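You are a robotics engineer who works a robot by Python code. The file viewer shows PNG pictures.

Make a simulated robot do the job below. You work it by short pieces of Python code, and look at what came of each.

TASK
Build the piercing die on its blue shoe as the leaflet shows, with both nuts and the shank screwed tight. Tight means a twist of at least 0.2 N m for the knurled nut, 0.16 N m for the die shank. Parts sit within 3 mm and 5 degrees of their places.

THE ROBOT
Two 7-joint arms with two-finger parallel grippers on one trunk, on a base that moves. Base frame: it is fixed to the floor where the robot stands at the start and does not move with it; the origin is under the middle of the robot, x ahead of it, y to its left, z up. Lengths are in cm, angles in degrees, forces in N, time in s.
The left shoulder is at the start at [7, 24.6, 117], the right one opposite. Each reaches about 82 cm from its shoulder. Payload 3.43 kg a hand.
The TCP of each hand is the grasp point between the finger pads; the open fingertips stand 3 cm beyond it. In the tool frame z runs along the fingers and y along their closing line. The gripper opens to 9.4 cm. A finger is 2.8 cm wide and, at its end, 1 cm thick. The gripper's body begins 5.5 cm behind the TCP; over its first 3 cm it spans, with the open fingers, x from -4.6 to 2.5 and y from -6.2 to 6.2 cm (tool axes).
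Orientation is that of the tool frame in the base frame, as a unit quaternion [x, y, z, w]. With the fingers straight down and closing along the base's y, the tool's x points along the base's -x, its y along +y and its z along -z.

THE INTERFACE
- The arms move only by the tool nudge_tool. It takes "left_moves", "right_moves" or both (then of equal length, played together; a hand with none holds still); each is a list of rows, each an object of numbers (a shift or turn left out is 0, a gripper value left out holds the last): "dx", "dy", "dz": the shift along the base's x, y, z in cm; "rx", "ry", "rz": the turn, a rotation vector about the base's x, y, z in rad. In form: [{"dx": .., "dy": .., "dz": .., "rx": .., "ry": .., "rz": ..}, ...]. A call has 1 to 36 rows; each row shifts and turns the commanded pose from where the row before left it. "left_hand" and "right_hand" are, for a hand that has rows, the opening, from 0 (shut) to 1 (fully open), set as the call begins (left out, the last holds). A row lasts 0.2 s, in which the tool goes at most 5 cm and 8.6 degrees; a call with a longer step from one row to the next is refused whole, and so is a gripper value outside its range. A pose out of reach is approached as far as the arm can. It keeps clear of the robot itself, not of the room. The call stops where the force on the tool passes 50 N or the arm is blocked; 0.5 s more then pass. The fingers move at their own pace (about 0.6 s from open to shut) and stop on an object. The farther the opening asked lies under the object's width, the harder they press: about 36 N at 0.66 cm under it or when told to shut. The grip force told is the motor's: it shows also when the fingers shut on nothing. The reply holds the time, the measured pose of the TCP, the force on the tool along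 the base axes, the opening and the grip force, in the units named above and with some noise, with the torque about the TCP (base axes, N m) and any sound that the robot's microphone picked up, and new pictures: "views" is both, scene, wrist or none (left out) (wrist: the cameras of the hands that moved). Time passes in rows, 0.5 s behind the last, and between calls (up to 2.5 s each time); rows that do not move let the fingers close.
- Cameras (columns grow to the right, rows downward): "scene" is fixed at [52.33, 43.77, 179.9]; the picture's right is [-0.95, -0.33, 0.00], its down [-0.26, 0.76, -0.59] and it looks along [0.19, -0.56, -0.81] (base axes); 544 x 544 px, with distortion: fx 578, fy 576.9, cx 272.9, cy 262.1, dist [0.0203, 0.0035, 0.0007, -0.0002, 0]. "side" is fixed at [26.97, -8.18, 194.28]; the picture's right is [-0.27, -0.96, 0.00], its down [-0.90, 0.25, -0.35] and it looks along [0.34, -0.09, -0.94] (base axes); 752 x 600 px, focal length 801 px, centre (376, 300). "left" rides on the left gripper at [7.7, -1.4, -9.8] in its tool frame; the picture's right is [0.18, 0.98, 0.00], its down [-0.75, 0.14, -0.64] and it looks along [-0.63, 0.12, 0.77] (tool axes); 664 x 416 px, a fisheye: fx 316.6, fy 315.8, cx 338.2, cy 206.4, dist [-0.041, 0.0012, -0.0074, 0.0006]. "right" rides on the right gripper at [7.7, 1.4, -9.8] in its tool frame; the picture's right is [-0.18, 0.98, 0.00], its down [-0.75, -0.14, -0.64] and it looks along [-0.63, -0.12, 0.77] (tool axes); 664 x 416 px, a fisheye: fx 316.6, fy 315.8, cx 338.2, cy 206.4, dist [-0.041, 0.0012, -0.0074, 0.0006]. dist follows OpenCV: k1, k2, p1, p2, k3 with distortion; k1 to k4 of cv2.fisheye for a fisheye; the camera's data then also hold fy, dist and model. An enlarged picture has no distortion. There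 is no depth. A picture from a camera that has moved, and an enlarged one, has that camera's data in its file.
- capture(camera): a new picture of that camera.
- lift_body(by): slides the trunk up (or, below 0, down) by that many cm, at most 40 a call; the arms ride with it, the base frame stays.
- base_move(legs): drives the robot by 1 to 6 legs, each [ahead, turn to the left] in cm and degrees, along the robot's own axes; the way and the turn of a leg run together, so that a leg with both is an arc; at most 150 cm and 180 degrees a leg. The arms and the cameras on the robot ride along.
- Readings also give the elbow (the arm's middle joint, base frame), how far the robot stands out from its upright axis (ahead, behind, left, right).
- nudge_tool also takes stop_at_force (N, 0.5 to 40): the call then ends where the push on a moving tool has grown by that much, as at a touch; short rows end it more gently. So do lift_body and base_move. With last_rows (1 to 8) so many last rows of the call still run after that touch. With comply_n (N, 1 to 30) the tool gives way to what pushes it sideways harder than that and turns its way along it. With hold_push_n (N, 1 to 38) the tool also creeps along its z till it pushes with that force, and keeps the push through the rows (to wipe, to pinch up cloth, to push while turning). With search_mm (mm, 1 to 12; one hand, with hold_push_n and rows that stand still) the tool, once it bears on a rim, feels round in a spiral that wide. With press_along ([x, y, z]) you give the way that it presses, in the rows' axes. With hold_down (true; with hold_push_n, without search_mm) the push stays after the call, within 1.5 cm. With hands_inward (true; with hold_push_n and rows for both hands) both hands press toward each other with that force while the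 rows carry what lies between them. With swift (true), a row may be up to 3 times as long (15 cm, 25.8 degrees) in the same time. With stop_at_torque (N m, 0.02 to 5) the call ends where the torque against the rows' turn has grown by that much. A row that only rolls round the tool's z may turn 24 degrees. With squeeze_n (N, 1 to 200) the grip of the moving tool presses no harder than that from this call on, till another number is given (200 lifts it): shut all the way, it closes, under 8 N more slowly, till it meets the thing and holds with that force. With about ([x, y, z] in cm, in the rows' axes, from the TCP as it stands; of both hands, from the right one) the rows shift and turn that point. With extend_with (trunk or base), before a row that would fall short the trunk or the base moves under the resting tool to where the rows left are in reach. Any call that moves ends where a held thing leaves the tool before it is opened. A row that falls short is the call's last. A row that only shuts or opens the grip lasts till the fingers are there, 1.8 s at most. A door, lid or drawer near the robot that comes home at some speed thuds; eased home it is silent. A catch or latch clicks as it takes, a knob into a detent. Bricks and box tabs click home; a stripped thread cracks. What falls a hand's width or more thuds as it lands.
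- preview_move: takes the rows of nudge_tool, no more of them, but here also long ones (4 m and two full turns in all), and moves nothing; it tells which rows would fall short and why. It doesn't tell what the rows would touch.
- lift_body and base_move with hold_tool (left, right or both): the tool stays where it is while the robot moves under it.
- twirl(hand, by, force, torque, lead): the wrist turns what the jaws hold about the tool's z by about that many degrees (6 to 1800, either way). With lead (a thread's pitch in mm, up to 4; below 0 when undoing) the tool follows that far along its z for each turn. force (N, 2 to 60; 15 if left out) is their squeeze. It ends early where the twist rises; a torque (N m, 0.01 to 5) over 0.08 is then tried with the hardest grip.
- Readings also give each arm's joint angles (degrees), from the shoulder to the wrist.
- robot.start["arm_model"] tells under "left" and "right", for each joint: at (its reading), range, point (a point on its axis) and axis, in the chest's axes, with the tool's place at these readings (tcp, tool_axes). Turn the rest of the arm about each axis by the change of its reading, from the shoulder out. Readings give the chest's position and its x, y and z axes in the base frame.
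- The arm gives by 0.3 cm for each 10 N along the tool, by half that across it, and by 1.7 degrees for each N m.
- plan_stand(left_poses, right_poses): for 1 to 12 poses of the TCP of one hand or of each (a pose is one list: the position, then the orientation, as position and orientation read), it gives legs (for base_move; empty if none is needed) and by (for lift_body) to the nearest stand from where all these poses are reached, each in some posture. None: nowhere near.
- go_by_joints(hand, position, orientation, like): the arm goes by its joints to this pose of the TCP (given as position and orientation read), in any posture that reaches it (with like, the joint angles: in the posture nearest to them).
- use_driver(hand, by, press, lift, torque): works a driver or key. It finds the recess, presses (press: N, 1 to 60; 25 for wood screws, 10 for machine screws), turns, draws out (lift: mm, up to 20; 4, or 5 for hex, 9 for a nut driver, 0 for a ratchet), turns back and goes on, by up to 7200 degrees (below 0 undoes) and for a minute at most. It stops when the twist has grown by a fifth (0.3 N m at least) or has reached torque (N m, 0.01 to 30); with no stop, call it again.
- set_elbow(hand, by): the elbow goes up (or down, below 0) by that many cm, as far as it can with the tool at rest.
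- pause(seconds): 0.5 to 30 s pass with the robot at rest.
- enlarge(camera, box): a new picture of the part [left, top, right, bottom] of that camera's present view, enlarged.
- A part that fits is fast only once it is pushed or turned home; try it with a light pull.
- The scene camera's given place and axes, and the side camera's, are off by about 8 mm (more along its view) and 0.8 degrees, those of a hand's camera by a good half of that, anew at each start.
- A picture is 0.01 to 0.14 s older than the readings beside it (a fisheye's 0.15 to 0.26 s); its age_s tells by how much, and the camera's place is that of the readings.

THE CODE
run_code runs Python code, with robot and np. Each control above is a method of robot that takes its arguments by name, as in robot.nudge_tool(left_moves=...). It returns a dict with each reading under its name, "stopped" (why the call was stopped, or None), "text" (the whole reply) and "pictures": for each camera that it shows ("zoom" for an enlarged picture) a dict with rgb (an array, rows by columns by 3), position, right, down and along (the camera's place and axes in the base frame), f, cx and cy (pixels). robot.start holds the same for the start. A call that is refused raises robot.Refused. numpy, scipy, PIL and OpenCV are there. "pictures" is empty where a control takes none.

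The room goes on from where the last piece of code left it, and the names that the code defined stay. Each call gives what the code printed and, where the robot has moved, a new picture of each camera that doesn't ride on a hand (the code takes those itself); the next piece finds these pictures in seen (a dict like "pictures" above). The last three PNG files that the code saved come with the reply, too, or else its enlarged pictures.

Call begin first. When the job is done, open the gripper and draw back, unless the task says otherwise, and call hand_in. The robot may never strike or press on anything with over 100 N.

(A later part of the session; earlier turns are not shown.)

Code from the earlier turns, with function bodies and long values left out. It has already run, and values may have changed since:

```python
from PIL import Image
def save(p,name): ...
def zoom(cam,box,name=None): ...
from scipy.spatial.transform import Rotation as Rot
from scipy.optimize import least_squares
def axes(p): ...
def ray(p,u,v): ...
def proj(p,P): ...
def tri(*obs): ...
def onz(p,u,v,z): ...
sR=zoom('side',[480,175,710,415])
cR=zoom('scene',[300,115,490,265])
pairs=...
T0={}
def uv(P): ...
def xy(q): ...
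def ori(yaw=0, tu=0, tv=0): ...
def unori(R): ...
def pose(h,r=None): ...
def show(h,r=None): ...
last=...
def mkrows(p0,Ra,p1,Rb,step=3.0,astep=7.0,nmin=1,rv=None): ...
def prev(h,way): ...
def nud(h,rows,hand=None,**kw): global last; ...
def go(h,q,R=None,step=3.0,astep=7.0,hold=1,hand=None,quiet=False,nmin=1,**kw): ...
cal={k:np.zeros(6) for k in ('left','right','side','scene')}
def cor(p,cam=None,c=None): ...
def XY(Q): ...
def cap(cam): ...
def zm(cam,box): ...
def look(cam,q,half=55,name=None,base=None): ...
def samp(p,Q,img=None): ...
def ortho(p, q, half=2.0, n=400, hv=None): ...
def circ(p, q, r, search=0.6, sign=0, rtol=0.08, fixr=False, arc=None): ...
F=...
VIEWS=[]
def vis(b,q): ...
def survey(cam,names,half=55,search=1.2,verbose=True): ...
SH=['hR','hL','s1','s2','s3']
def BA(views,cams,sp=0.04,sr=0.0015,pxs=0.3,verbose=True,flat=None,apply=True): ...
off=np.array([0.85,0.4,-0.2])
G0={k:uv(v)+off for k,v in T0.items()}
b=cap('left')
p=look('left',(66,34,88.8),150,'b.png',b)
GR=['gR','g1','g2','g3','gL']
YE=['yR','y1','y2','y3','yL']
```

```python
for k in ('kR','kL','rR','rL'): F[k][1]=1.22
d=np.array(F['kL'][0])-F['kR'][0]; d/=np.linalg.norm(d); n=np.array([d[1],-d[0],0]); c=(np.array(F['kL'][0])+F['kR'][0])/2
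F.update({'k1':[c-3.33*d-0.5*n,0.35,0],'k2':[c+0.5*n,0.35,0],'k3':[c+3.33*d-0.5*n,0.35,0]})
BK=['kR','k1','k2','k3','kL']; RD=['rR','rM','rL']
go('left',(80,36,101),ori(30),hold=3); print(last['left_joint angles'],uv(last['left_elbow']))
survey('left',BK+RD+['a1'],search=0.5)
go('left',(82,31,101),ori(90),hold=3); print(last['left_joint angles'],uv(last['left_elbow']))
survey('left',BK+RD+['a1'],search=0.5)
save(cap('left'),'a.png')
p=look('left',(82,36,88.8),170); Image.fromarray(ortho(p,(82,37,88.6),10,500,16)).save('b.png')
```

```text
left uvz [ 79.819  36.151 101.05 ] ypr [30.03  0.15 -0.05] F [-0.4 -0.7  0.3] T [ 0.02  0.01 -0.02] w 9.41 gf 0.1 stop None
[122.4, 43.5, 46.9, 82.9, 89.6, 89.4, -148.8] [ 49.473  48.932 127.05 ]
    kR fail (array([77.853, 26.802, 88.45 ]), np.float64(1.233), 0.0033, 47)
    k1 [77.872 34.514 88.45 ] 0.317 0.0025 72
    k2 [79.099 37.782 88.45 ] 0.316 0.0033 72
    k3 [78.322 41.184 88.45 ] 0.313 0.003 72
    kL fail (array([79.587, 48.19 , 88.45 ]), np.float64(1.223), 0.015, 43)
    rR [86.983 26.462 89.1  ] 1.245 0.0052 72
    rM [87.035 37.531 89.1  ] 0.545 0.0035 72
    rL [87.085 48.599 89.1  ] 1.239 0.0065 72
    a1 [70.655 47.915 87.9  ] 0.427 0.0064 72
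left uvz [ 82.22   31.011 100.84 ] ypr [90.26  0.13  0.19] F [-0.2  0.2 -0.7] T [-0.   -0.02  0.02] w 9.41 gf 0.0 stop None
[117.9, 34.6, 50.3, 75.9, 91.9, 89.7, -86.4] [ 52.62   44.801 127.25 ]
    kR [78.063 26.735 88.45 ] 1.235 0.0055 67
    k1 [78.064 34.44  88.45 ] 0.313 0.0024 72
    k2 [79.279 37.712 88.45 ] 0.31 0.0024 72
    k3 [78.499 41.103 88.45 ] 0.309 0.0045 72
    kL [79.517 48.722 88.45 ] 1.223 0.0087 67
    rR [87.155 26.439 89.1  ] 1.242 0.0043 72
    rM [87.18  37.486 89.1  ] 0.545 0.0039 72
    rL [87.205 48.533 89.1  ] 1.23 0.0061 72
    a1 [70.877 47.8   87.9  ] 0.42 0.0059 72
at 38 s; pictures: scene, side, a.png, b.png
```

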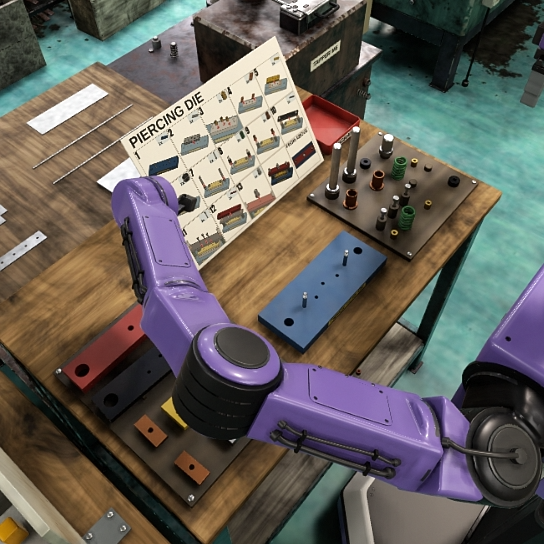

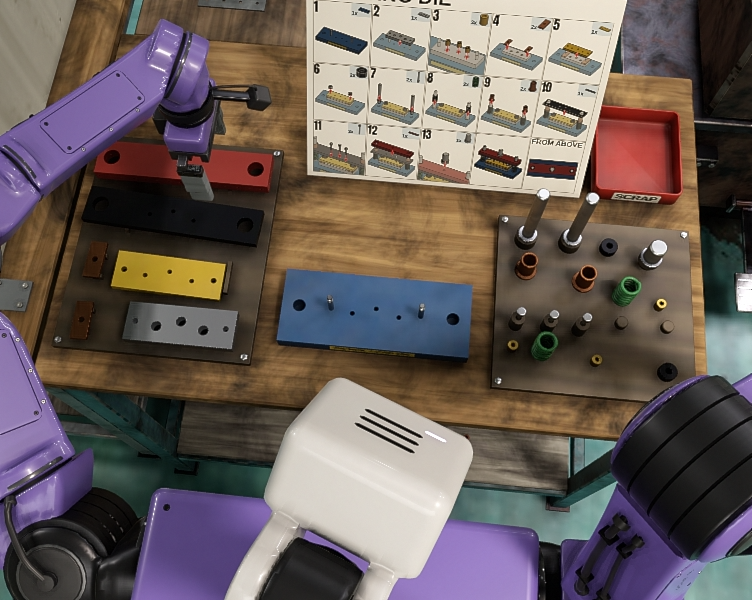

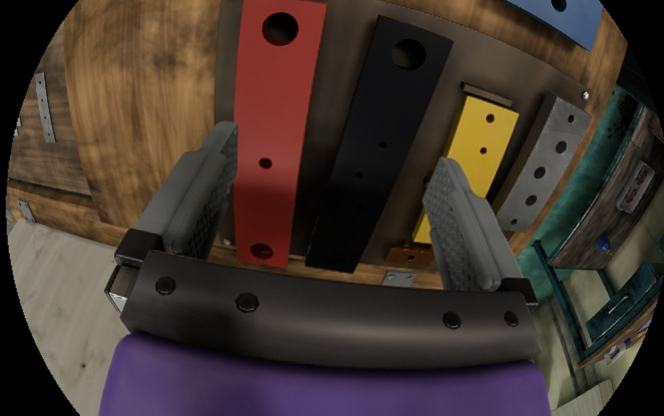

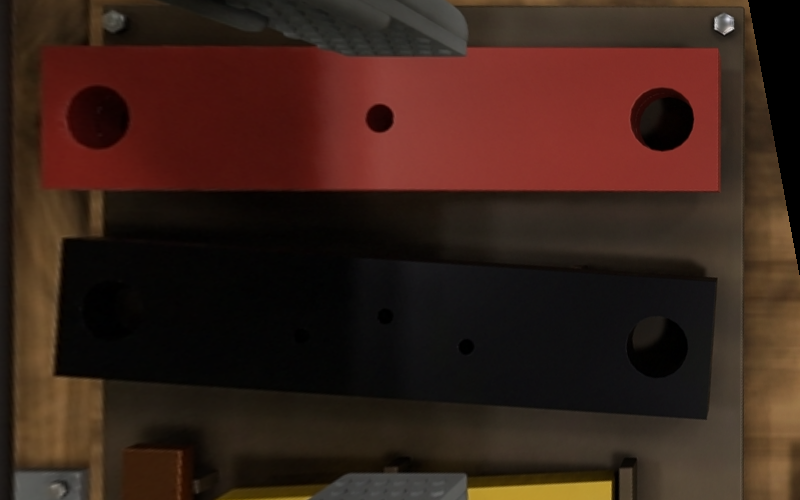

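```python
for k in ('k1','k2','k3'): F[k][1]=0.313
F['rM'][1]=0.545
BA(VIEWS,['left'],sp=0.06,flat=[SH,GR,BK,RD,['a1','a2']],verbose=False)
survey('side',['hR','hL','s2','g2','gR','yR','yL','rR','rL','a1','a2'],half=50,search=1.2)
survey('scene',['hR','hL','s1','s2','s3'],half=45,search=1.2)
show('right')
go('left',(70,33,106),ori(90),hold=1); print(last['left_joint angles'],uv(last['left_elbow']))
go('right',(60,-30,112),ori(0)); print(last['right_joint angles'],uv(last['right_elbow']))
save(cap('right'),'a.png')
```

```text
left [0.056 0.207 0.198] [ 0.045 -0.152  0.052] sd [0.049 0.116 0.136] [0.037 0.101 0.123]
a1 [70.669 47.904 87.794] [0.063 0.094 0.175] 4
a2 [61.247 47.699 87.794] [0.073 0.103 0.175] 2
g1 [61.026 29.919 88.771] [0.056 0.064 0.175] 2
g2 [62.018 33.268 88.773] [0.054 0.066 0.175] 3
g3 [61.008 36.608 88.77 ] [0.058 0.074 0.175] 3
gL [61.5   39.693 88.771] [0.06  0.081 0.175] 3
gR [61.535 26.837 88.77 ] [0.057 0.061 0.175] 2
hL [66.592 17.219 87.639] [0.048 0.079 0.184] 8
hR [66.647 -4.697 87.639] [0.037 0.048 0.184] 9
k1 [77.974 34.488 88.413] [0.044 0.054 0.172] 2
k2 [79.18  37.767 88.415] [0.049 0.061 0.172] 2
k3 [78.383 41.163 88.414] [0.053 0.068 0.172] 2
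kL [79.371 48.791 88.414] [0.071 0.093 0.172] 1
kR [78.005 26.756 88.414] [0.046 0.049 0.172] 1
rL [87.07  48.587 89.103] [0.085 0.094 0.171] 2
rM [87.097 37.55  89.103] [0.066 0.067 0.171] 2
rR [87.124 26.495 89.102] [0.063 0.06  0.171] 3
s1 [66.131  2.942 87.64 ] [0.027 0.026 0.183] 10
s2 [67.117  6.264 87.641] [0.028 0.031 0.183] 10
s3 [66.116  9.578 87.639] [0.032 0.043 0.183] 10
y1 [68.67  33.209 87.67 ] [0.041 0.057 0.177] 3
y2 [69.665 36.545 88.019] [0.043 0.064 0.176] 3
y3 [68.647 39.865 88.387] [0.048 0.073 0.175] 3
yL [69.142 42.944 88.709] [0.053 0.081 0.175] 3
yR [69.187 30.155 87.314] [0.041 0.053 0.178] 3
    hR [66.24  -5.034 87.639] 0.901 0.0033 72
    hL [66.221 16.814 87.639] 0.901 0.0032 72
    s2 [66.725  5.89  87.641] 0.339 0.0031 72
    g2 [61.804 32.753 88.773] 0.72 0.0062 72
    gR [61.315 26.383 88.77 ] 0.415 0.0058 72
    yR [68.866 29.644 87.314] 0.422 0.0047 72
    yL [68.85  42.3   88.709] 0.426 0.0059 72
    rR [86.554 25.958 89.102] 1.222 0.0056 72
    rL [86.537 47.793 89.103] 1.224 0.0091 72
    a1 [70.358 47.213 87.794] 0.423 0.0072 70
    a2 [61.04  47.058 87.794] 0.427 0.0047 71
    hR [65.341 -4.899 87.639] 0.888 0.0071 72
    hL [65.442 16.831 87.639] 0.891 0.0041 72
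    s1 [64.899  2.672 87.64 ] 0.329 0.004 72
    s2 [65.895  5.963 87.641] 0.329 0.0035 72
    s3 [64.928  9.25  87.639] 0.328 0.0047 72
right uvz [ 54.408 -43.016 113.13 ] ypr [-0.36  0.    0.  ] F [ 0.   1.  -0.6] T [-0.04  0.01 -0.02] w 9.38 gf 0.1 stop None
left uvz [ 69.958  32.981 106.19 ] ypr [89.6   0.09 -0.48] F [1.  0.2 0.6] T [-0.01 -0.03 -0.03] w 9.41 gf 0.1 stop None
[139.0, 54.9, 45.1, 108.9, 84.6, 96.1, -77.7] [ 43.465  52.78  129.52 ]
  >> right hand out of reach, approached as far as the arm can: row 5 (row 5: the arm would meet the robot's body; short by 2.1 cm and 0.0 degrees)
right uvz [ 58.993 -32.024 112.1  ] ypr [-0.36 -0.13  0.09] F [ 0.8  0.3 -0.3] T [ 0.02 -0.    0.  ] w 9.38 gf 0.0 stop None
[169.5, -20.0, -34.9, 122.0, 45.9, -74.4, -24.8] [ 36.439 -10.407 143.83 ]
at 41 s; pictures: scene, side, a.png
```

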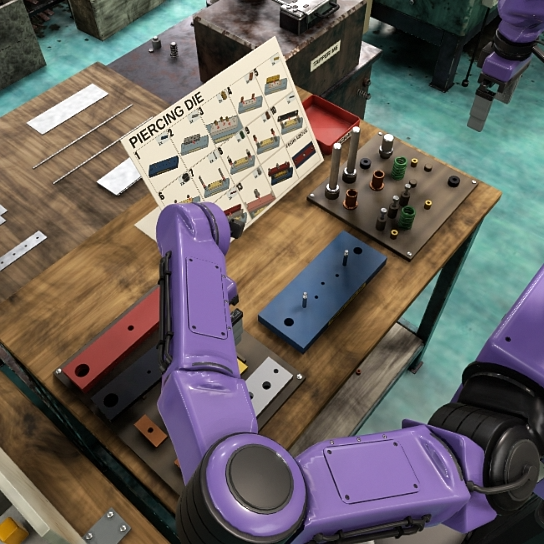

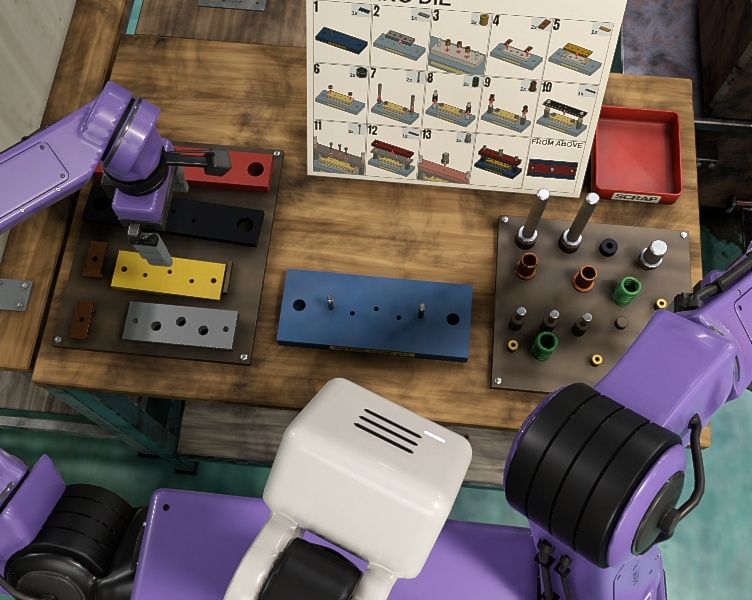

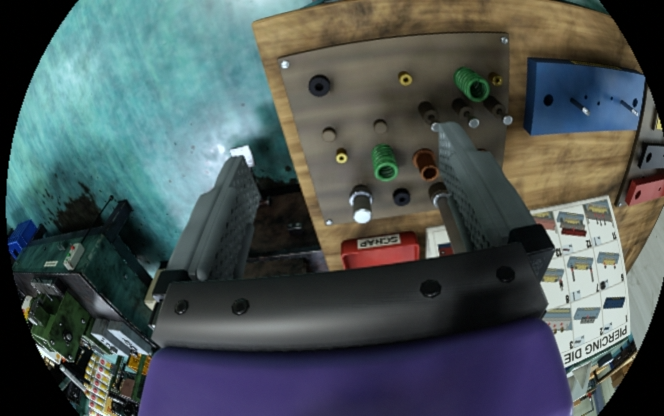

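```python
last=robot.set_elbow(hand='right',by=-12); print(last['text'])
show('right'); print(uv(last['right_elbow']))
```

```text
time: 41.3
left_position: [77.16, 5.46, 106.17]
left_orientation: [-0.562, 0.827, -0.003, 0.003]
left_contact_force: [0.1, 0.1, 0.7]
left_wrist_torque: [-0.03, 0.03, -0.01]
left_width: 9.41
left_finger_force: 0.1
left_joint angles: [139.0, 54.9, 45.1, 108.9, 84.6, 96.1, -77.7]
left_elbow: [59.61, 33.49, 129.52]
right_position: [43.44, -51.17, 112.1]
right_orientation: [0.187, 0.982, 0.0, 0.0]
right_contact_force: [0.2, 1.0, -0.2]
right_wrist_torque: [0.0, 0.01, 0.04]
right_width: 9.38
right_finger_force: 0.1
right_joint angles: [169.5, -19.9, -35.0, 122.0, 45.9, -74.3, -24.9]
right_elbow: [30.19, -23.02, 143.9]
right hand out of reach, approached as far as the arm can: row 1
trunk travel left (down, up): [-75.0, 9.0]
robot x, y, heading: [22.95, -2.37, -21.6]
stands out: [53.8, 27.2, 55.1, 43.9]
chest position: [22.85, -2.51, 117.02]
chest axes: [[0.93, -0.3676, -0.0001], [0.3676, 0.93, -0.0001], [0.0001, 0.0001, 1.0]]
right uvz [ 59.004 -31.998 112.1  ] ypr [-0.36  0.    0.  ] F [-0.2  1.  -0.2] T [-0.    0.01  0.04] w 9.38 gf 0.1 stop None
[ 36.471 -10.545 143.9  ]
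at 41 s; pictures: scene, side
```

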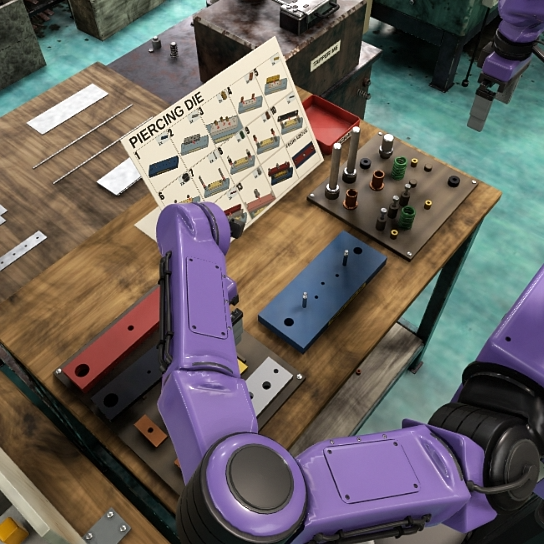

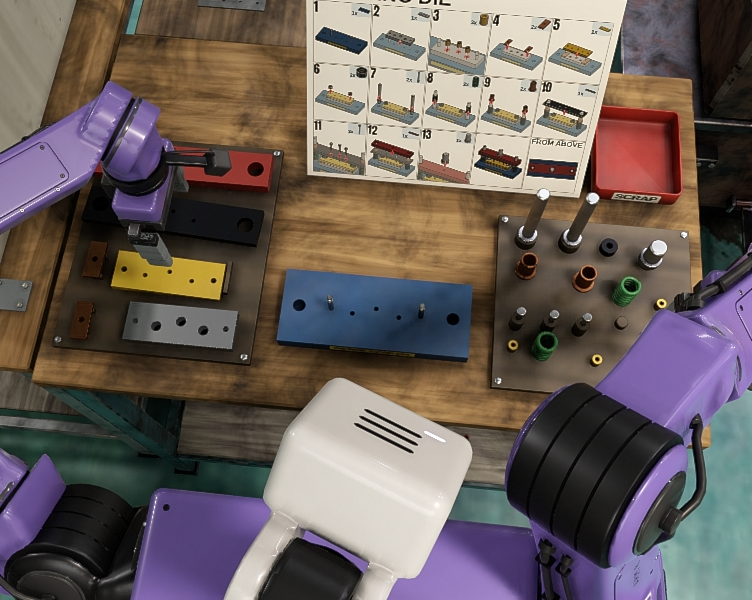

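```python
AM=robot.start['arm_model']
def fk(h,qd,r=None,pts=False):
    r=r or last; m=AM[h]; Rm=np.eye(3); t=np.zeros(3); P=[]
    for i in range(7):
        a=np.array(m['axis'][i]); a=a/np.linalg.norm(a); p=np.array(m['point'][i]); P.append(Rm@p+t)
        Ri=Rot.from_rotvec(a*np.radians(qd[i]-m['at'][i])).as_matrix()
        t=t+Rm@(p-Ri@p); Rm=Rm@Ri
    Cx=np.array(r['chest axes']).T; c0=np.array(r['chest position'])
    pos=c0+Cx@(Rm@np.array(m['tcp'])+t); R=Rot.from_matrix(Cx@Rm@np.array(m['tool_axes']).T)
    if pts: return pos,R,[c0+Cx@p for p in P]
    return pos,R
for h in ('left','right'):
    p,R=fk(h,last[h+'_joint angles']); print(p-pose(h)[0],np.degrees((R*pose(h)[1].inv()).as_rotvec()))
def ik(h,q,R,q0,ez=None):
    rg=np.array(AM[h]['range'])
    def f(x):
        p,Rr,P=fk(h,x,pts=True)
        return np.r_[p-xy(q),30*(Rr*R.inv()).as_rotvec(),0.0005*(x-q0),0 if ez is None else 0.05*(P[3][2]-ez)]
    o=least_squares(f,np.clip(q0,rg[:,0]+1,rg[:,1]-1),bounds=(rg[:,0],rg[:,1]))
    return o.x,np.linalg.norm(o.fun[:6]),uv(fk(h,o.x,pts=True)[2][3])
for q in [(62,-30,110),(66,6,98),(62,-35,87),(80,-15,100),(66,17,102)]:
    print(q,ik('right',q,ori(0),np.array([130,50,-50,118,80,-90,-40.]),130))
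```

```text
[-0.076 -0.06   0.018] [-0.05   0.004  0.116]
[-0.019  0.022  0.053] [ 0.028  0.014 -0.054]
(62, -30, 110) (array([162.862, -23.   , -33.339, 119.336,  52.793, -73.251, -25.632]), np.float64(0.016112241532533933), array([ 39.51 ,  -8.982, 142.377]))
(66, 6, 98) (array([119.857,  12.811,  59.713, 100.859, -41.412, -76.317,  95.005]), np.float64(0.00020683405734023413), array([ 54.739, -22.817, 130.071]))
(62, -35, 87) (array([121.782, -15.826, -38.763, 115.801,  85.207, -49.597, -65.035]), np.float64(6.677099387946149e-05), array([ 54.406, -12.783, 130.006]))
(80, -15, 100) (array([124.047,  27.237,  41.059,  81.835, -30.159, -79.934,  56.077]), np.float64(0.0001971585241723067), array([ 52.289, -30.398, 130.091]))
(66, 17, 102) (array([119.718,  -5.963,  65.414,  80.476, -29.757, -84.566,  97.807]), np.float64(0.00022143655217307773), array([ 54.456, -13.202, 130.093]))
at 41 s; pictures: none, as the robot has not moved
```

```python
for q0 in ([120,17,67,97,-41,-76,95.],[120,17,67,97,-120,76,170.],[120,17,67,97,90,90,-135.],[120,17,67,97,-90,-90,135.]):
  print(q0)
  for q in [(62,-30,110),(66,6,98),(62,-35,87),(80,-15,100),(66,17,102)]:
    x,e,el=ik('right',q,ori(0),np.array(q0),129); print('  ',q,x.round(0),round(e,3),el.round(0))
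```

```text
[120, 17, 67, 97, -41, -76, 95.0]
   (62, -30, 110) [ 170.   75.   25.  119.  -31. -117.   73.] 0.026 [ 33. -46. 125.]
   (66, 6, 98) [117.  14.  62. 101. -43. -79.  97.] 0.0 [ 55. -23. 129.]
   (62, -35, 87) [151.  57.  -5. 116. -61. -53.  41.] 0.0 [ 39. -43. 129.]
   (80, -15, 100) [122.  30.  46.  82. -33. -83.  59.] 0.0 [ 52. -31. 129.]
   (66, 17, 102) [117.  -5.  68.  80. -33. -87. 100.] 0.0 [ 55. -14. 129.]
[120, 17, 67, 97, -120, 76, 170.0]
   (62, -30, 110) [ 161.  -23.  -35.  120. -164.   72.  111.] 1.343 [ 40.  -9. 142.]
   (66, 6, 98) [ 156.  -23.   21.  108. -164.   48.  172.] 4.999 [ 42.  -7. 140.]
   (62, -35, 87) [ 120.  -18.  -41.  116. -119.   53.   87.] 0.0 [ 55. -12. 129.]
   (80, -15, 100) [ 134.  -23.  -19.   82. -164.   70.  144.] 0.429 [ 51.  -8. 134.]
   (66, 17, 102) [ 158.  -23.   27.  100. -164.   55.  172.] 10.32 [ 42.  -6. 140.]
[120, 17, 67, 97, 90, 90, -135.0]
   (62, -30, 110) [ 170.   67.   21.  122.   80.  104. -172.] 3.548 [ 34. -45. 129.]
   (66, 6, 98) [ 117.   14.   62.  101.   92.   79. -128.] 0.0 [ 55. -23. 129.]
   (62, -35, 87) [ 151.   57.   -5.  116.   91.   53. -167.] 0.0 [ 39. -43. 129.]
   (80, -15, 100) [ 122.   30.   46.   82.   99.   83. -169.] 0.0 [ 52. -31. 129.]
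   (66, 17, 102) [ 117.   -5.   68.   80.   96.   87. -131.] 0.0 [ 55. -14. 129.]
[120, 17, 67, 97, -90, -90, 135.0]
   (62, -30, 110) [ 170.   75.   25.  119.  -31. -117.   73.] 0.026 [ 33. -46. 125.]
   (66, 6, 98) [117.  14.  62. 101. -43. -79.  97.] 0.0 [ 55. -23. 129.]
   (62, -35, 87) [151.  57.  -5. 116. -61. -53.  41.] 0.0 [ 39. -43. 129.]
   (80, -15, 100) [121.  30.  46.  82. -33. -83.  59.] 0.0 [ 52. -31. 129.]
   (66, 17, 102) [117.  -5.  68.  80. -33. -87. 101.] 0.0 [ 55. -14. 129.]
at 41 s; pictures: none, as the robot has not moved
```

```python
x,e,el=ik('right',(70,-33,113),ori(0),np.array([140,55,30,100,-30,-100,60.]),130); print(x,e,el)
q0=np.array(last['right_joint angles'])
for s in np.linspace(0,1,7):
    p,R,P=fk('right',q0+(x-q0)*s,pts=True); print(uv(p).round(0),unori(R).round(0),uv(P[3]).round(0))
```

```text
[ 153.6     60.562   34.475   97.104  -27.389 -111.12    58.312] 1.2376141459228334e-05 [ 38.055 -43.177 130.002]
[ 59. -32. 112.] [-0.  0.  0.] [ 37. -11. 144.]
[ 59. -29. 109.] [ 5.  5. 14.] [ 38. -17. 145.]
[ 59. -27. 107.] [11.  5. 23.] [ 40. -23. 144.]
[ 61. -25. 107.] [16.  2. 25.] [ 40. -29. 142.]
[ 64. -26. 108.] [17.  0. 20.] [ 40. -34. 139.]
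[ 67. -28. 110.] [12.  0. 11.] [ 40. -39. 135.]
[ 70. -33. 113.] [-0. -0. -0.] [ 38. -43. 130.]
at 41 s; pictures: none, as the robot has not moved
```

```python
last=robot.go_by_joints(hand='right',position=list(xy((70,-33,113))),orientation=list(ori(0).as_quat()),like=list(x)); show('right'); print(last['right_joint angles'],uv(last['right_elbow']))
go('right',(68,-24,108),ori(0),hold=3); print(last['right_joint angles'],uv(last['right_elbow']))
save(cap('right'),'a.png')
```

```text
right uvz [ 69.961 -33.036 113.05 ] ypr [-0.    0.09  0.13] F [0.3 0.3 0.2] T [-0.04 -0.01  0.  ] w 9.38 gf 0.0 stop None
[155.9, 58.7, 30.9, 97.0, -26.5, -108.9, 56.2] [ 37.705 -42.898 130.72 ]
right uvz [ 68.135 -24.07  107.85 ] ypr [0.22 0.11 0.02] F [ 0.1 -0.2  0.8] T [-0.02  0.02 -0.02] w 9.38 gf 0.0 stop None
[151.4, 54.1, 33.2, 110.3, -32.3, -94.8, 64.4] [ 39.705 -41.307 131.67 ]
at 46 s; pictures: scene, side, a.png
```

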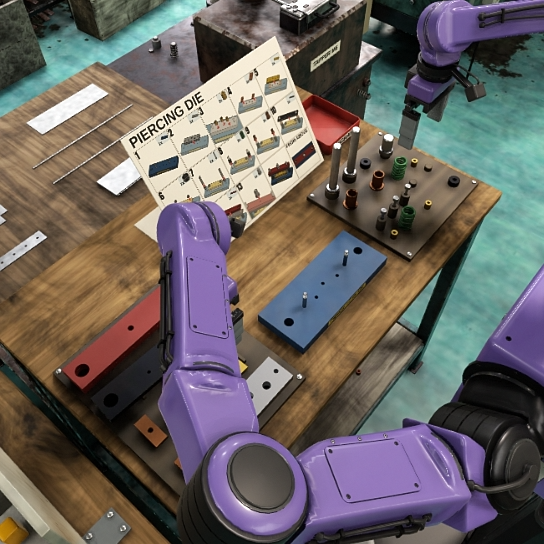

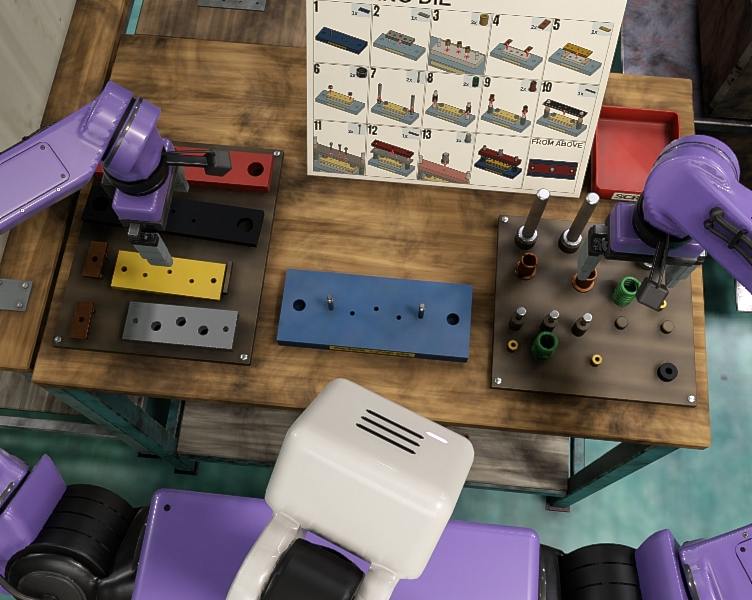

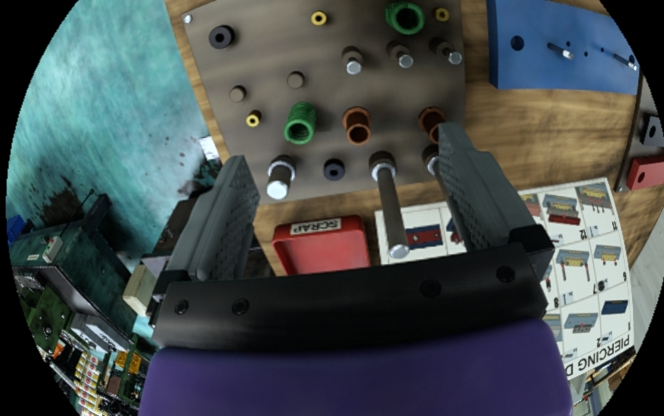

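```python
for q,o in [((67,5,106),(0,)),((67,6,98.5),(0,)),((66,8,102),(-50,)),((65,4,102),(45,)),((66,1,101),(90,)),((63,5,106),(170,)),((64,4,103),(110,14,0)),((67,4,103),(20,-10,-12)),((65,4,102),(0,0,14))]:
    go('right',q,ori(*o),hold=3); print(last['right_joint angles']); v=survey('right',SH,search=0.9,verbose=False); print(list(v['o']))
BA(VIEWS,['left','right','side'],sp=0.06,flat=[SH,GR,BK,RD,['a1','a2']])
Image.new('RGB',(8,8)).save('a.png')
```

```text
right uvz [ 66.872   5.098 106.23 ] ypr [-0.23 -0.09 -0.13] F [-0.3 -0.   0.8] T [-0.    0.03  0.01] w 9.38 gf 0.0 stop None
[136.7, 10.4, 53.5, 98.4, -21.6, -78.1, 84.2]
['hR', 'hL', 's1', 's2', 's3']
right uvz [67.274  6.219 98.42 ] ypr [ 0.11 -0.11 -0.02] F [-0.2  0.5  0.4] T [ 0.   -0.01 -0.02] w 9.38 gf 0.0 stop None
[128.9, 5.5, 49.8, 98.1, -30.5, -67.5, 83.6]
['hR', 'hL', 's1', 's2', 's3']
right uvz [ 65.848   7.875 102.13 ] ypr [-50.    -0.22   0.06] F [-0.9 -0.   0. ] T [-0.02 -0.01  0.04] w 9.38 gf 0.1 stop None
[140.9, -2.4, 44.9, 97.8, -13.4, -64.9, 124.9]
['hR', 's1', 's2', 's3']
right uvz [ 64.964   3.961 101.91 ] ypr [45.1   0.16 -0.03] F [1.2 0.  0.5] T [-0.01 -0.01  0.03] w 9.38 gf 0.1 stop None
[126.0, 17.8, 60.3, 105.6, -36.5, -79.4, 49.3]
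['hR', 's1', 's2', 's3']
right uvz [ 65.919   0.781 101.   ] ypr [90.1   0.13  0.19] F [ 0.7 -0.5  0.7] T [0.   0.02 0.  ] w 9.38 gf 0.0 stop None
[117.1, 26.4, 66.8, 107.6, -43.5, -87.7, 8.4]
['hR', 'hL', 's1', 's2', 's3']
right uvz [ 62.965   5.244 105.84 ] ypr [169.99   0.04  -0.46] F [ 0.2  0.7 -0.2] T [-0.01  0.04 -0.04] w 9.38 gf 0.0 stop None
[107.5, 23.3, 85.7, 106.9, -40.3, -106.5, -53.9]
['hR', 'hL', 's1', 's2', 's3']
right uvz [ 64.018   4.023 103.16 ] ypr [109.65  14.04   0.02] F [ 0.2 -0.6 -0.1] T [ 0.02 -0.02 -0.02] w 9.38 gf 0.0 stop None
[108.8, 33.4, 78.4, 113.0, -49.0, -82.2, -10.3]
['hL', 's1', 's2', 's3']
right uvz [ 67.042   3.887 102.94 ] ypr [ 20.16  -9.75 -11.91] F [-0.3  0.3 -0.3] T [ 0.    0.   -0.03] w 9.38 gf 0.1 stop None
[132.0, 9.6, 57.2, 104.8, -43.0, -81.3, 81.7]
['hR', 'hL', 's1', 's2', 's3']
right uvz [ 64.892   4.147 102.19 ] ypr [ 0.07  0.07 13.92] F [-0.3 -0.3 -0.4] T [-0.01 -0.03  0.01] w 9.38 gf 0.0 stop None
[124.7, 13.3, 56.6, 95.0, -16.9, -87.3, 85.1]
['hR', 'hL', 's1', 's2', 's3']
left [ 0.048  0.392 -0.137] [ 0.797 -1.147  0.226] sd [0.045 0.049 0.049] [0.047 0.051 0.034]
right [ 0.23   0.021 -0.157] [-0.696 -0.978 -0.371] sd [0.08  0.056 0.053] [0.054 0.063 0.048]
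side [-0.403  0.015 -0.269] [ 0.36   1.605 -0.08 ] sd [0.086 0.086 0.044] [0.174 0.172 0.109]
a1 [70.061 47.08  87.044] [0.04  0.055 0.067] 5
a2 [60.663 46.939 87.045] [0.037 0.053 0.067] 3
g1 [60.337 29.205 88.037] [0.027 0.036 0.068] 2
g2 [61.346 32.536 88.039] [0.028 0.039 0.068] 4
g3 [60.359 35.871 88.036] [0.03  0.042 0.068] 3
gL [60.869 38.943 88.038] [0.031 0.046 0.068] 3
gR [60.825 26.129 88.036] [0.026 0.034 0.068] 3
hL [65.736 16.482 86.852] [0.019 0.026 0.051] 17
hR [65.647 -5.461 86.851] [0.021 0.036 0.051] 19
k1 [77.249 33.664 87.653] [0.038 0.045 0.069] 2
k2 [78.474 36.923 87.655] [0.04  0.049 0.069] 2
k3 [77.702 40.313 87.654] [0.041 0.053 0.069] 2
kL [78.74  47.903 87.654] [0.046 0.066 0.069] 1
kR [77.226 25.958 87.654] [0.038 0.038 0.069] 1
rL [86.413 47.654 88.327] [0.053 0.063 0.068] 3
rM [86.365 36.656 88.327] [0.048 0.05  0.068] 2
rR [86.317 25.636 88.325] [0.046 0.039 0.068] 4
s1 [65.181  2.195 86.854] [0.018 0.032 0.051] 20
s2 [66.191  5.514 86.855] [0.018 0.03  0.051] 21
s3 [65.207  8.838 86.855] [0.018 0.028 0.051] 20
y1 [67.974 32.439 86.924] [0.032 0.039 0.069] 3
y2 [68.988 35.758 87.27 ] [0.034 0.043 0.068] 3
y3 [67.993 39.073 87.639] [0.034 0.047 0.068] 3
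yL [68.506 42.136 87.966] [0.036 0.049 0.067] 4
yR [68.47  29.392 86.564] [0.031 0.037 0.069] 4
left [-0.161 -1.346 -0.042] [-0.212  0.036 -0.028] px 0.16
left [-0.152 -1.315  0.069] [-0.069  0.032  0.07 ] px 0.16
left [-0.007 -0.695  0.089] [-0.124  0.041  0.008] px 0.06
left [-0.321  0.005 -0.009] [0.02  0.099 0.071] px 0.1
left [-0.357  0.027  0.026] [ 0.01   0.081 -0.061] px 0.19
left [-1.06   0.216 -0.011] [0.048 0.114 0.062] px 0.19
left [-1.541  0.003  0.011] [-0.015  0.156  0.026] px 0.12
left [-0.556 -0.007  0.161] [ 0.087  0.096 -0.048] px 0.08
left [ 0.035 -0.224 -0.088] [-0.071  0.016 -0.14 ] px 0.15
left [-0.176 -0.148  0.128] [-0.017  0.062 -0.03 ] px 0.14
left [-0.146  0.105 -0.051] [-0.105  0.062  0.132] px 0.15
left [-0.129 -0.017 -0.01 ] [ 0.088 -0.081  0.064] px 0.12
left [ 0.335 -0.772 -0.061] [-0.05   0.015  0.024] px 0.1
left [ 0.326 -0.992 -0.096] [-0.072 -0.013 -0.037] px 0.1
left [-0.195 -0.054 -0.032] [-0.014  0.071 -0.112] px 0.11
side [-0. -0. -0.] [-0.  0.  0.] px 0.2
scene [-0. -0.  0.] [ 0. -0.  0.] px 0.46
right [-0.056 -0.494 -0.087] [-0.08   0.047 -0.066] px 0.16
right [-0.104 -0.43  -0.022] [-0.128  0.037 -0.043] px 0.14
right [-0.071 -1.182  0.044] [-0.132  0.043 -0.07 ] px 0.1
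right [-0.577 -0.12   0.065] [0.009 0.084 0.101] px 0.13
right [-1.097 -0.129 -0.004] [-0.038  0.108  0.064] px 0.13
right [-1.555 -0.866  0.011] [-0.053  0.066  0.085] px 0.14
right [-1.289 -0.396  0.154] [0.128 0.092 0.004] px 0.18
right [-0.312 -0.128 -0.19 ] [-0.051  0.075 -0.049] px 0.1
right [ 0.136 -0.348 -0.024] [ 0.061 -0.02  -0.037] px 0.19
at 69 s; pictures: scene, side, a.png
```

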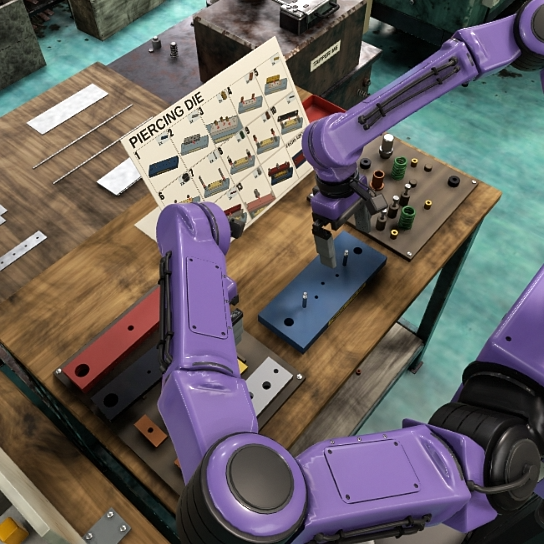

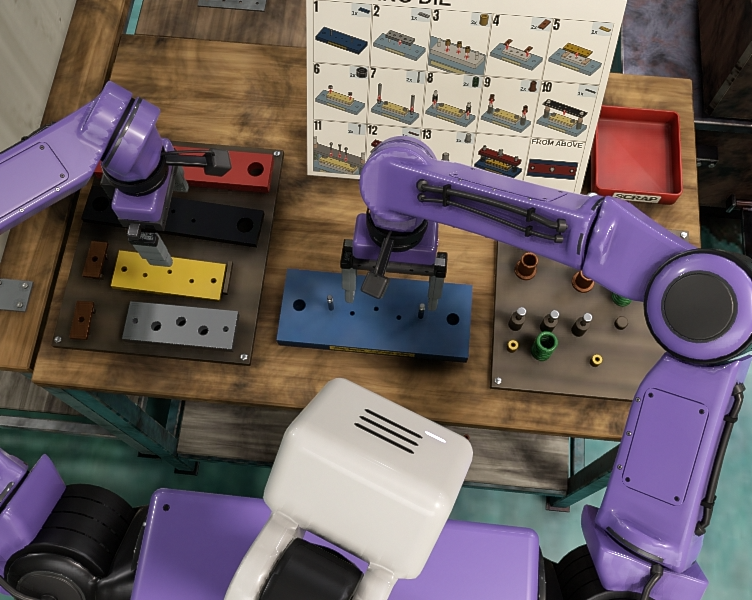

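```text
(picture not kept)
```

```python
for k in F: F[k][0]=np.array(F[k][0])+[0.8,0.75,0.75]
cal['left'][:]=0;cal['right'][:]=0;cal['side'][:]=0
BA(VIEWS,['left','right','side','scene'],sp=0.06,flat=[SH,GR,BK,RD,['a1','a2']])
```

```text
left [0.046 0.23  0.132] [ 0.089 -0.168  0.078] sd [0.044 0.059 0.066] [0.028 0.077 0.09 ]
right [ 0.339 -0.175  0.09 ] [-0.322 -0.045 -0.517] sd [0.078 0.067 0.069] [0.034 0.086 0.088]
side [-0.43   0.038  0.033] [-0.292  0.541 -0.47 ] sd [0.084 0.086 0.065] [0.173 0.173 0.166]
scene [-0.297  0.453  0.078] [-0.322  0.203 -0.965] sd [0.38  0.373 0.232] [0.731 0.727 0.394]
a1 [70.641 47.831 87.853] [0.049 0.053 0.12 ] 5
a2 [61.255 47.639 87.852] [0.05  0.052 0.12 ] 3
g1 [61.021 29.926 88.852] [0.033 0.033 0.12 ] 2
g2 [62.012 33.256 88.854] [0.035 0.036 0.12 ] 4
g3 [61.01  36.58  88.851] [0.039 0.04  0.12 ] 3
gL [61.504 39.649 88.852] [0.041 0.044 0.12 ] 3
gR [61.525 26.858 88.851] [0.031 0.03  0.12 ] 3
hL [66.539 17.279 87.539] [0.023 0.024 0.117] 17
hR [66.568 -4.698 87.541] [0.025 0.024 0.117] 19
k1 [77.898 34.462 88.473] [0.038 0.041 0.121] 2
k2 [79.103 37.724 88.475] [0.041 0.046 0.121] 2
k3 [78.313 41.105 88.474] [0.044 0.049 0.121] 2
kL [79.306 48.695 88.474] [0.052 0.063 0.121] 1
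kR [77.919 26.769 88.474] [0.034 0.034 0.121] 1
rL [86.968 48.483 89.157] [0.055 0.062 0.12 ] 3
rM [86.981 37.499 89.156] [0.045 0.049 0.12 ] 2
rR [86.994 26.497 89.155] [0.039 0.039 0.12 ] 4
s1 [66.06   2.962 87.543] [0.02  0.019 0.117] 20
s2 [67.053  6.292 87.545] [0.02  0.018 0.117] 21
s3 [66.051  9.616 87.544] [0.02  0.019 0.117] 20
y1 [68.63  33.192 87.749] [0.035 0.037 0.121] 3
y2 [69.625 36.511 88.096] [0.038 0.041 0.12 ] 3
y3 [68.615 39.816 88.462] [0.041 0.044 0.12 ] 3
yL [69.111 42.88  88.782] [0.044 0.047 0.12 ] 4
yR [69.141 30.154 87.392] [0.033 0.033 0.121] 4
left [-0.082 -0.048 -0.055] [-0.095  0.032 -0.016] px 0.17
left [-0.069 -0.003  0.047] [0.021 0.019 0.082] px 0.16
left [-0.083 -0.109  0.064] [-0.048  0.033  0.016] px 0.05
left [-0.004 -0.015 -0.034] [ 0.032 -0.001  0.065] px 0.11
left [-0.036  0.016 -0.007] [ 0.032  0.023 -0.066] px 0.2
left [-0.047  0.045 -0.038] [0.027 0.023 0.055] px 0.18
left [-0.03   0.097 -0.005] [-0.005  0.016  0.013] px 0.12
left [ 0.005  0.042 -0.032] [ 0.008 -0.004 -0.033] px 0.08
left [-0.025 -0.042  0.075] [-0.04   0.015 -0.127] px 0.16
left [-0.011  0.084  0.027] [ 0.102  0.01  -0.019] px 0.14
left [-0.014  0.101 -0.009] [-0.119  0.019  0.105] px 0.15
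left [-0.022 -0.038  0.031] [ 0.072 -0.088  0.049] px 0.12
left [ 0.044  0.067 -0.019] [-0.002  0.023  0.016] px 0.1
left [ 0.033 -0.096 -0.046] [-0.022 -0.003 -0.024] px 0.1
left [-0.085  0.012  0.01 ] [ 0.007  0.071 -0.103] px 0.1
side [-0. -0. -0.] [ 0.  0. -0.] px 0.06
scene [-0.  0. -0.] [-0. -0.  0.] px 0.12
right [ 0.039 -0.031 -0.081] [ 0.022 -0.025 -0.056] px 0.16
right [ 0.015  0.043 -0.022] [-0.046  0.003 -0.033] px 0.15
right [ 0.066 -0.049  0.036] [-0.03  -0.036 -0.075] px 0.08
right [-0.047 -0.069  0.051] [-0.028  0.013  0.101] px 0.13
right [ 0.046 -0.084 -0.025] [-0.102 -0.022  0.058] px 0.13
right [0.064 0.012 0.011] [ 0.019 -0.042  0.061] px 0.12
right [ 0.043 -0.027  0.029] [ 0.033 -0.032 -0.001] px 0.17
right [ 0.093 -0.002 -0.192] [ 0.026 -0.045 -0.054] px 0.1
right [0.109 0.097 0.159] [ 0.119 -0.04  -0.017] px 0.16
at 69 s; pictures: none, as the robot has not moved
```

```python
go('right',(66,-8,107),ori(0),quiet=True)
go('right',(66,-22,107),ori(0),hold=3); print(last['right_joint angles'])
b=cap('right'); save(b,'a.png')
p=look('right',(66,-18,88),90,'b.png',b)
p=look('right',(77,-23,90),100,'c.png',b)
cR2=cor(cR,'scene'); sR2=cor(sR,'side')
for k,v in pairs.items():
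    if v[0][0] is sR:
        X,e=tri((sR2,)+v[0][1:],(cR2,)+v[1][1:]); G0[k]=uv(X); print(k,uv(X),e)
```

```text
right uvz [ 65.964 -21.844 106.95 ] ypr [-0.   -0.09 -0.13] F [ 0.5 -0.8 -0.3] T [ 0.    0.02 -0.01] w 9.38 gf 0.1 stop None
[146.9, 59.2, 40.5, 116.4, -35.9, -98.0, 73.0]
pillar1top [ 80.488 -14.567 100.753] [0.01, 0.01]
pillar2top [ 80.53  -21.118 100.666] [0.017, 0.017]
shanktop [ 78.595 -32.612  91.79 ] [0.006, 0.006]
nut1 [ 80.309 -26.867  87.562] [0.056, 0.056]
nut2 [ 61.894 -34.893  87.597] [0.026, 0.026]
bush1 [ 75.775 -14.889  89.981] [0.043, 0.043]
bush2 [ 74.532 -23.186  90.212] [0.015, 0.015]
spr1 [ 72.818 -28.946  90.974] [0.048, 0.048]
spr2 [ 63.39  -17.386  91.34 ] [0.017, 0.017]
btn1 [ 63.459 -13.286  87.863] [0.015, 0.015]
btn2 [ 62.517 -24.96   87.89 ] [0.036, 0.036]
btn3 [ 71.813 -34.14   87.751] [0.021, 0.021]
pun1 [ 67.1   -13.69   91.685] [0.005, 0.005]
pun2 [ 67.076 -18.157  91.745] [0.029, 0.029]
pun3 [ 67.088 -22.658  91.797] [0.025, 0.025]
boltR1 [ 58.537 -11.637  86.436] [0.019, 0.019]
boltR2 [ 58.582 -38.324  86.367] [0.006, 0.006]
at 72 s; pictures: scene, side, a.png, b.png, c.png
```

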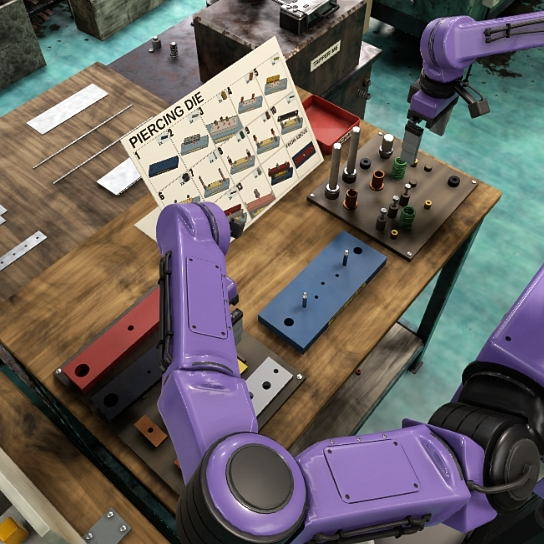

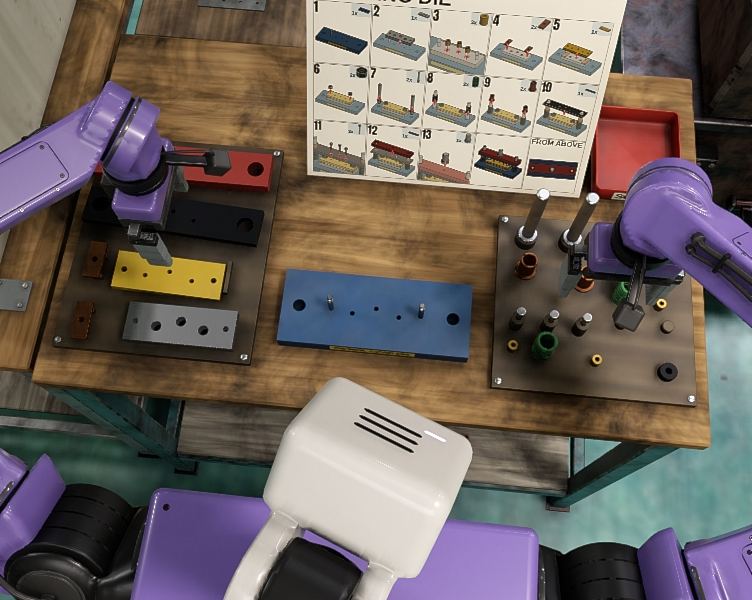

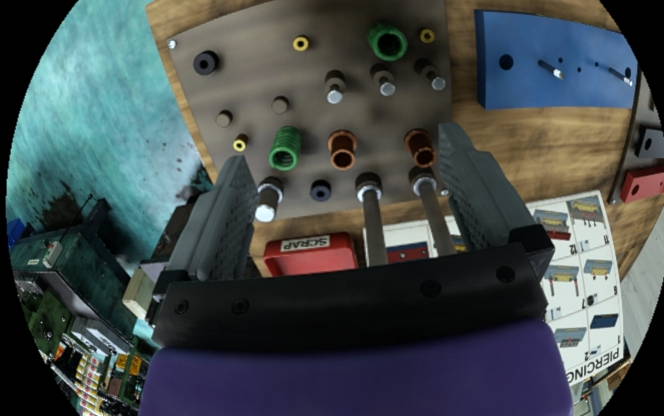

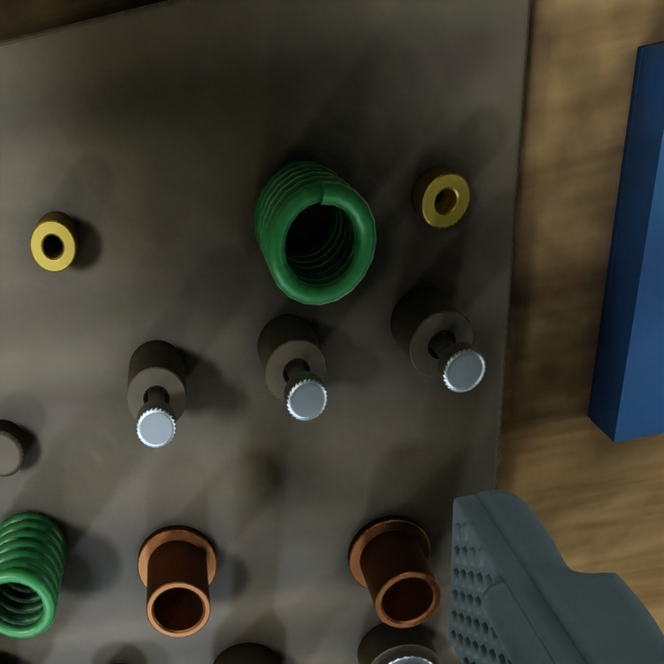

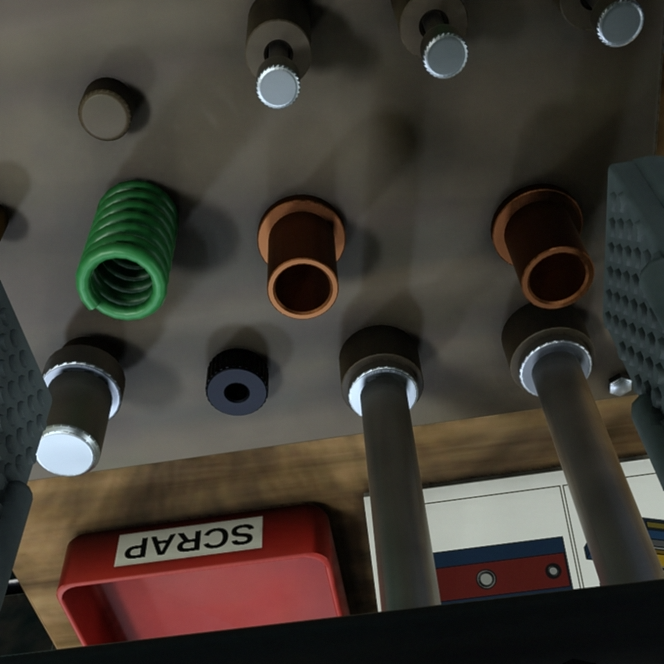

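```python
go('left',(69,17,98),ori(90),hold=3)
b=cap('left'); save(b,'a.png')
pE1=look('left',(65,26,87.5),80,'b.png',b)
pE2=look('left',(81,25,87.5),90,'c.png',b)
```

```text
left uvz [69.208 16.719 97.76 ] ypr [90.17 -0.09  0.06] F [ 0.9 -0.1  0.8] T [-0.03 -0.06 -0.04] w 9.41 gf 0.0 stop None
at 74 s; pictures: scene, side, a.png, b.png, c.png
```

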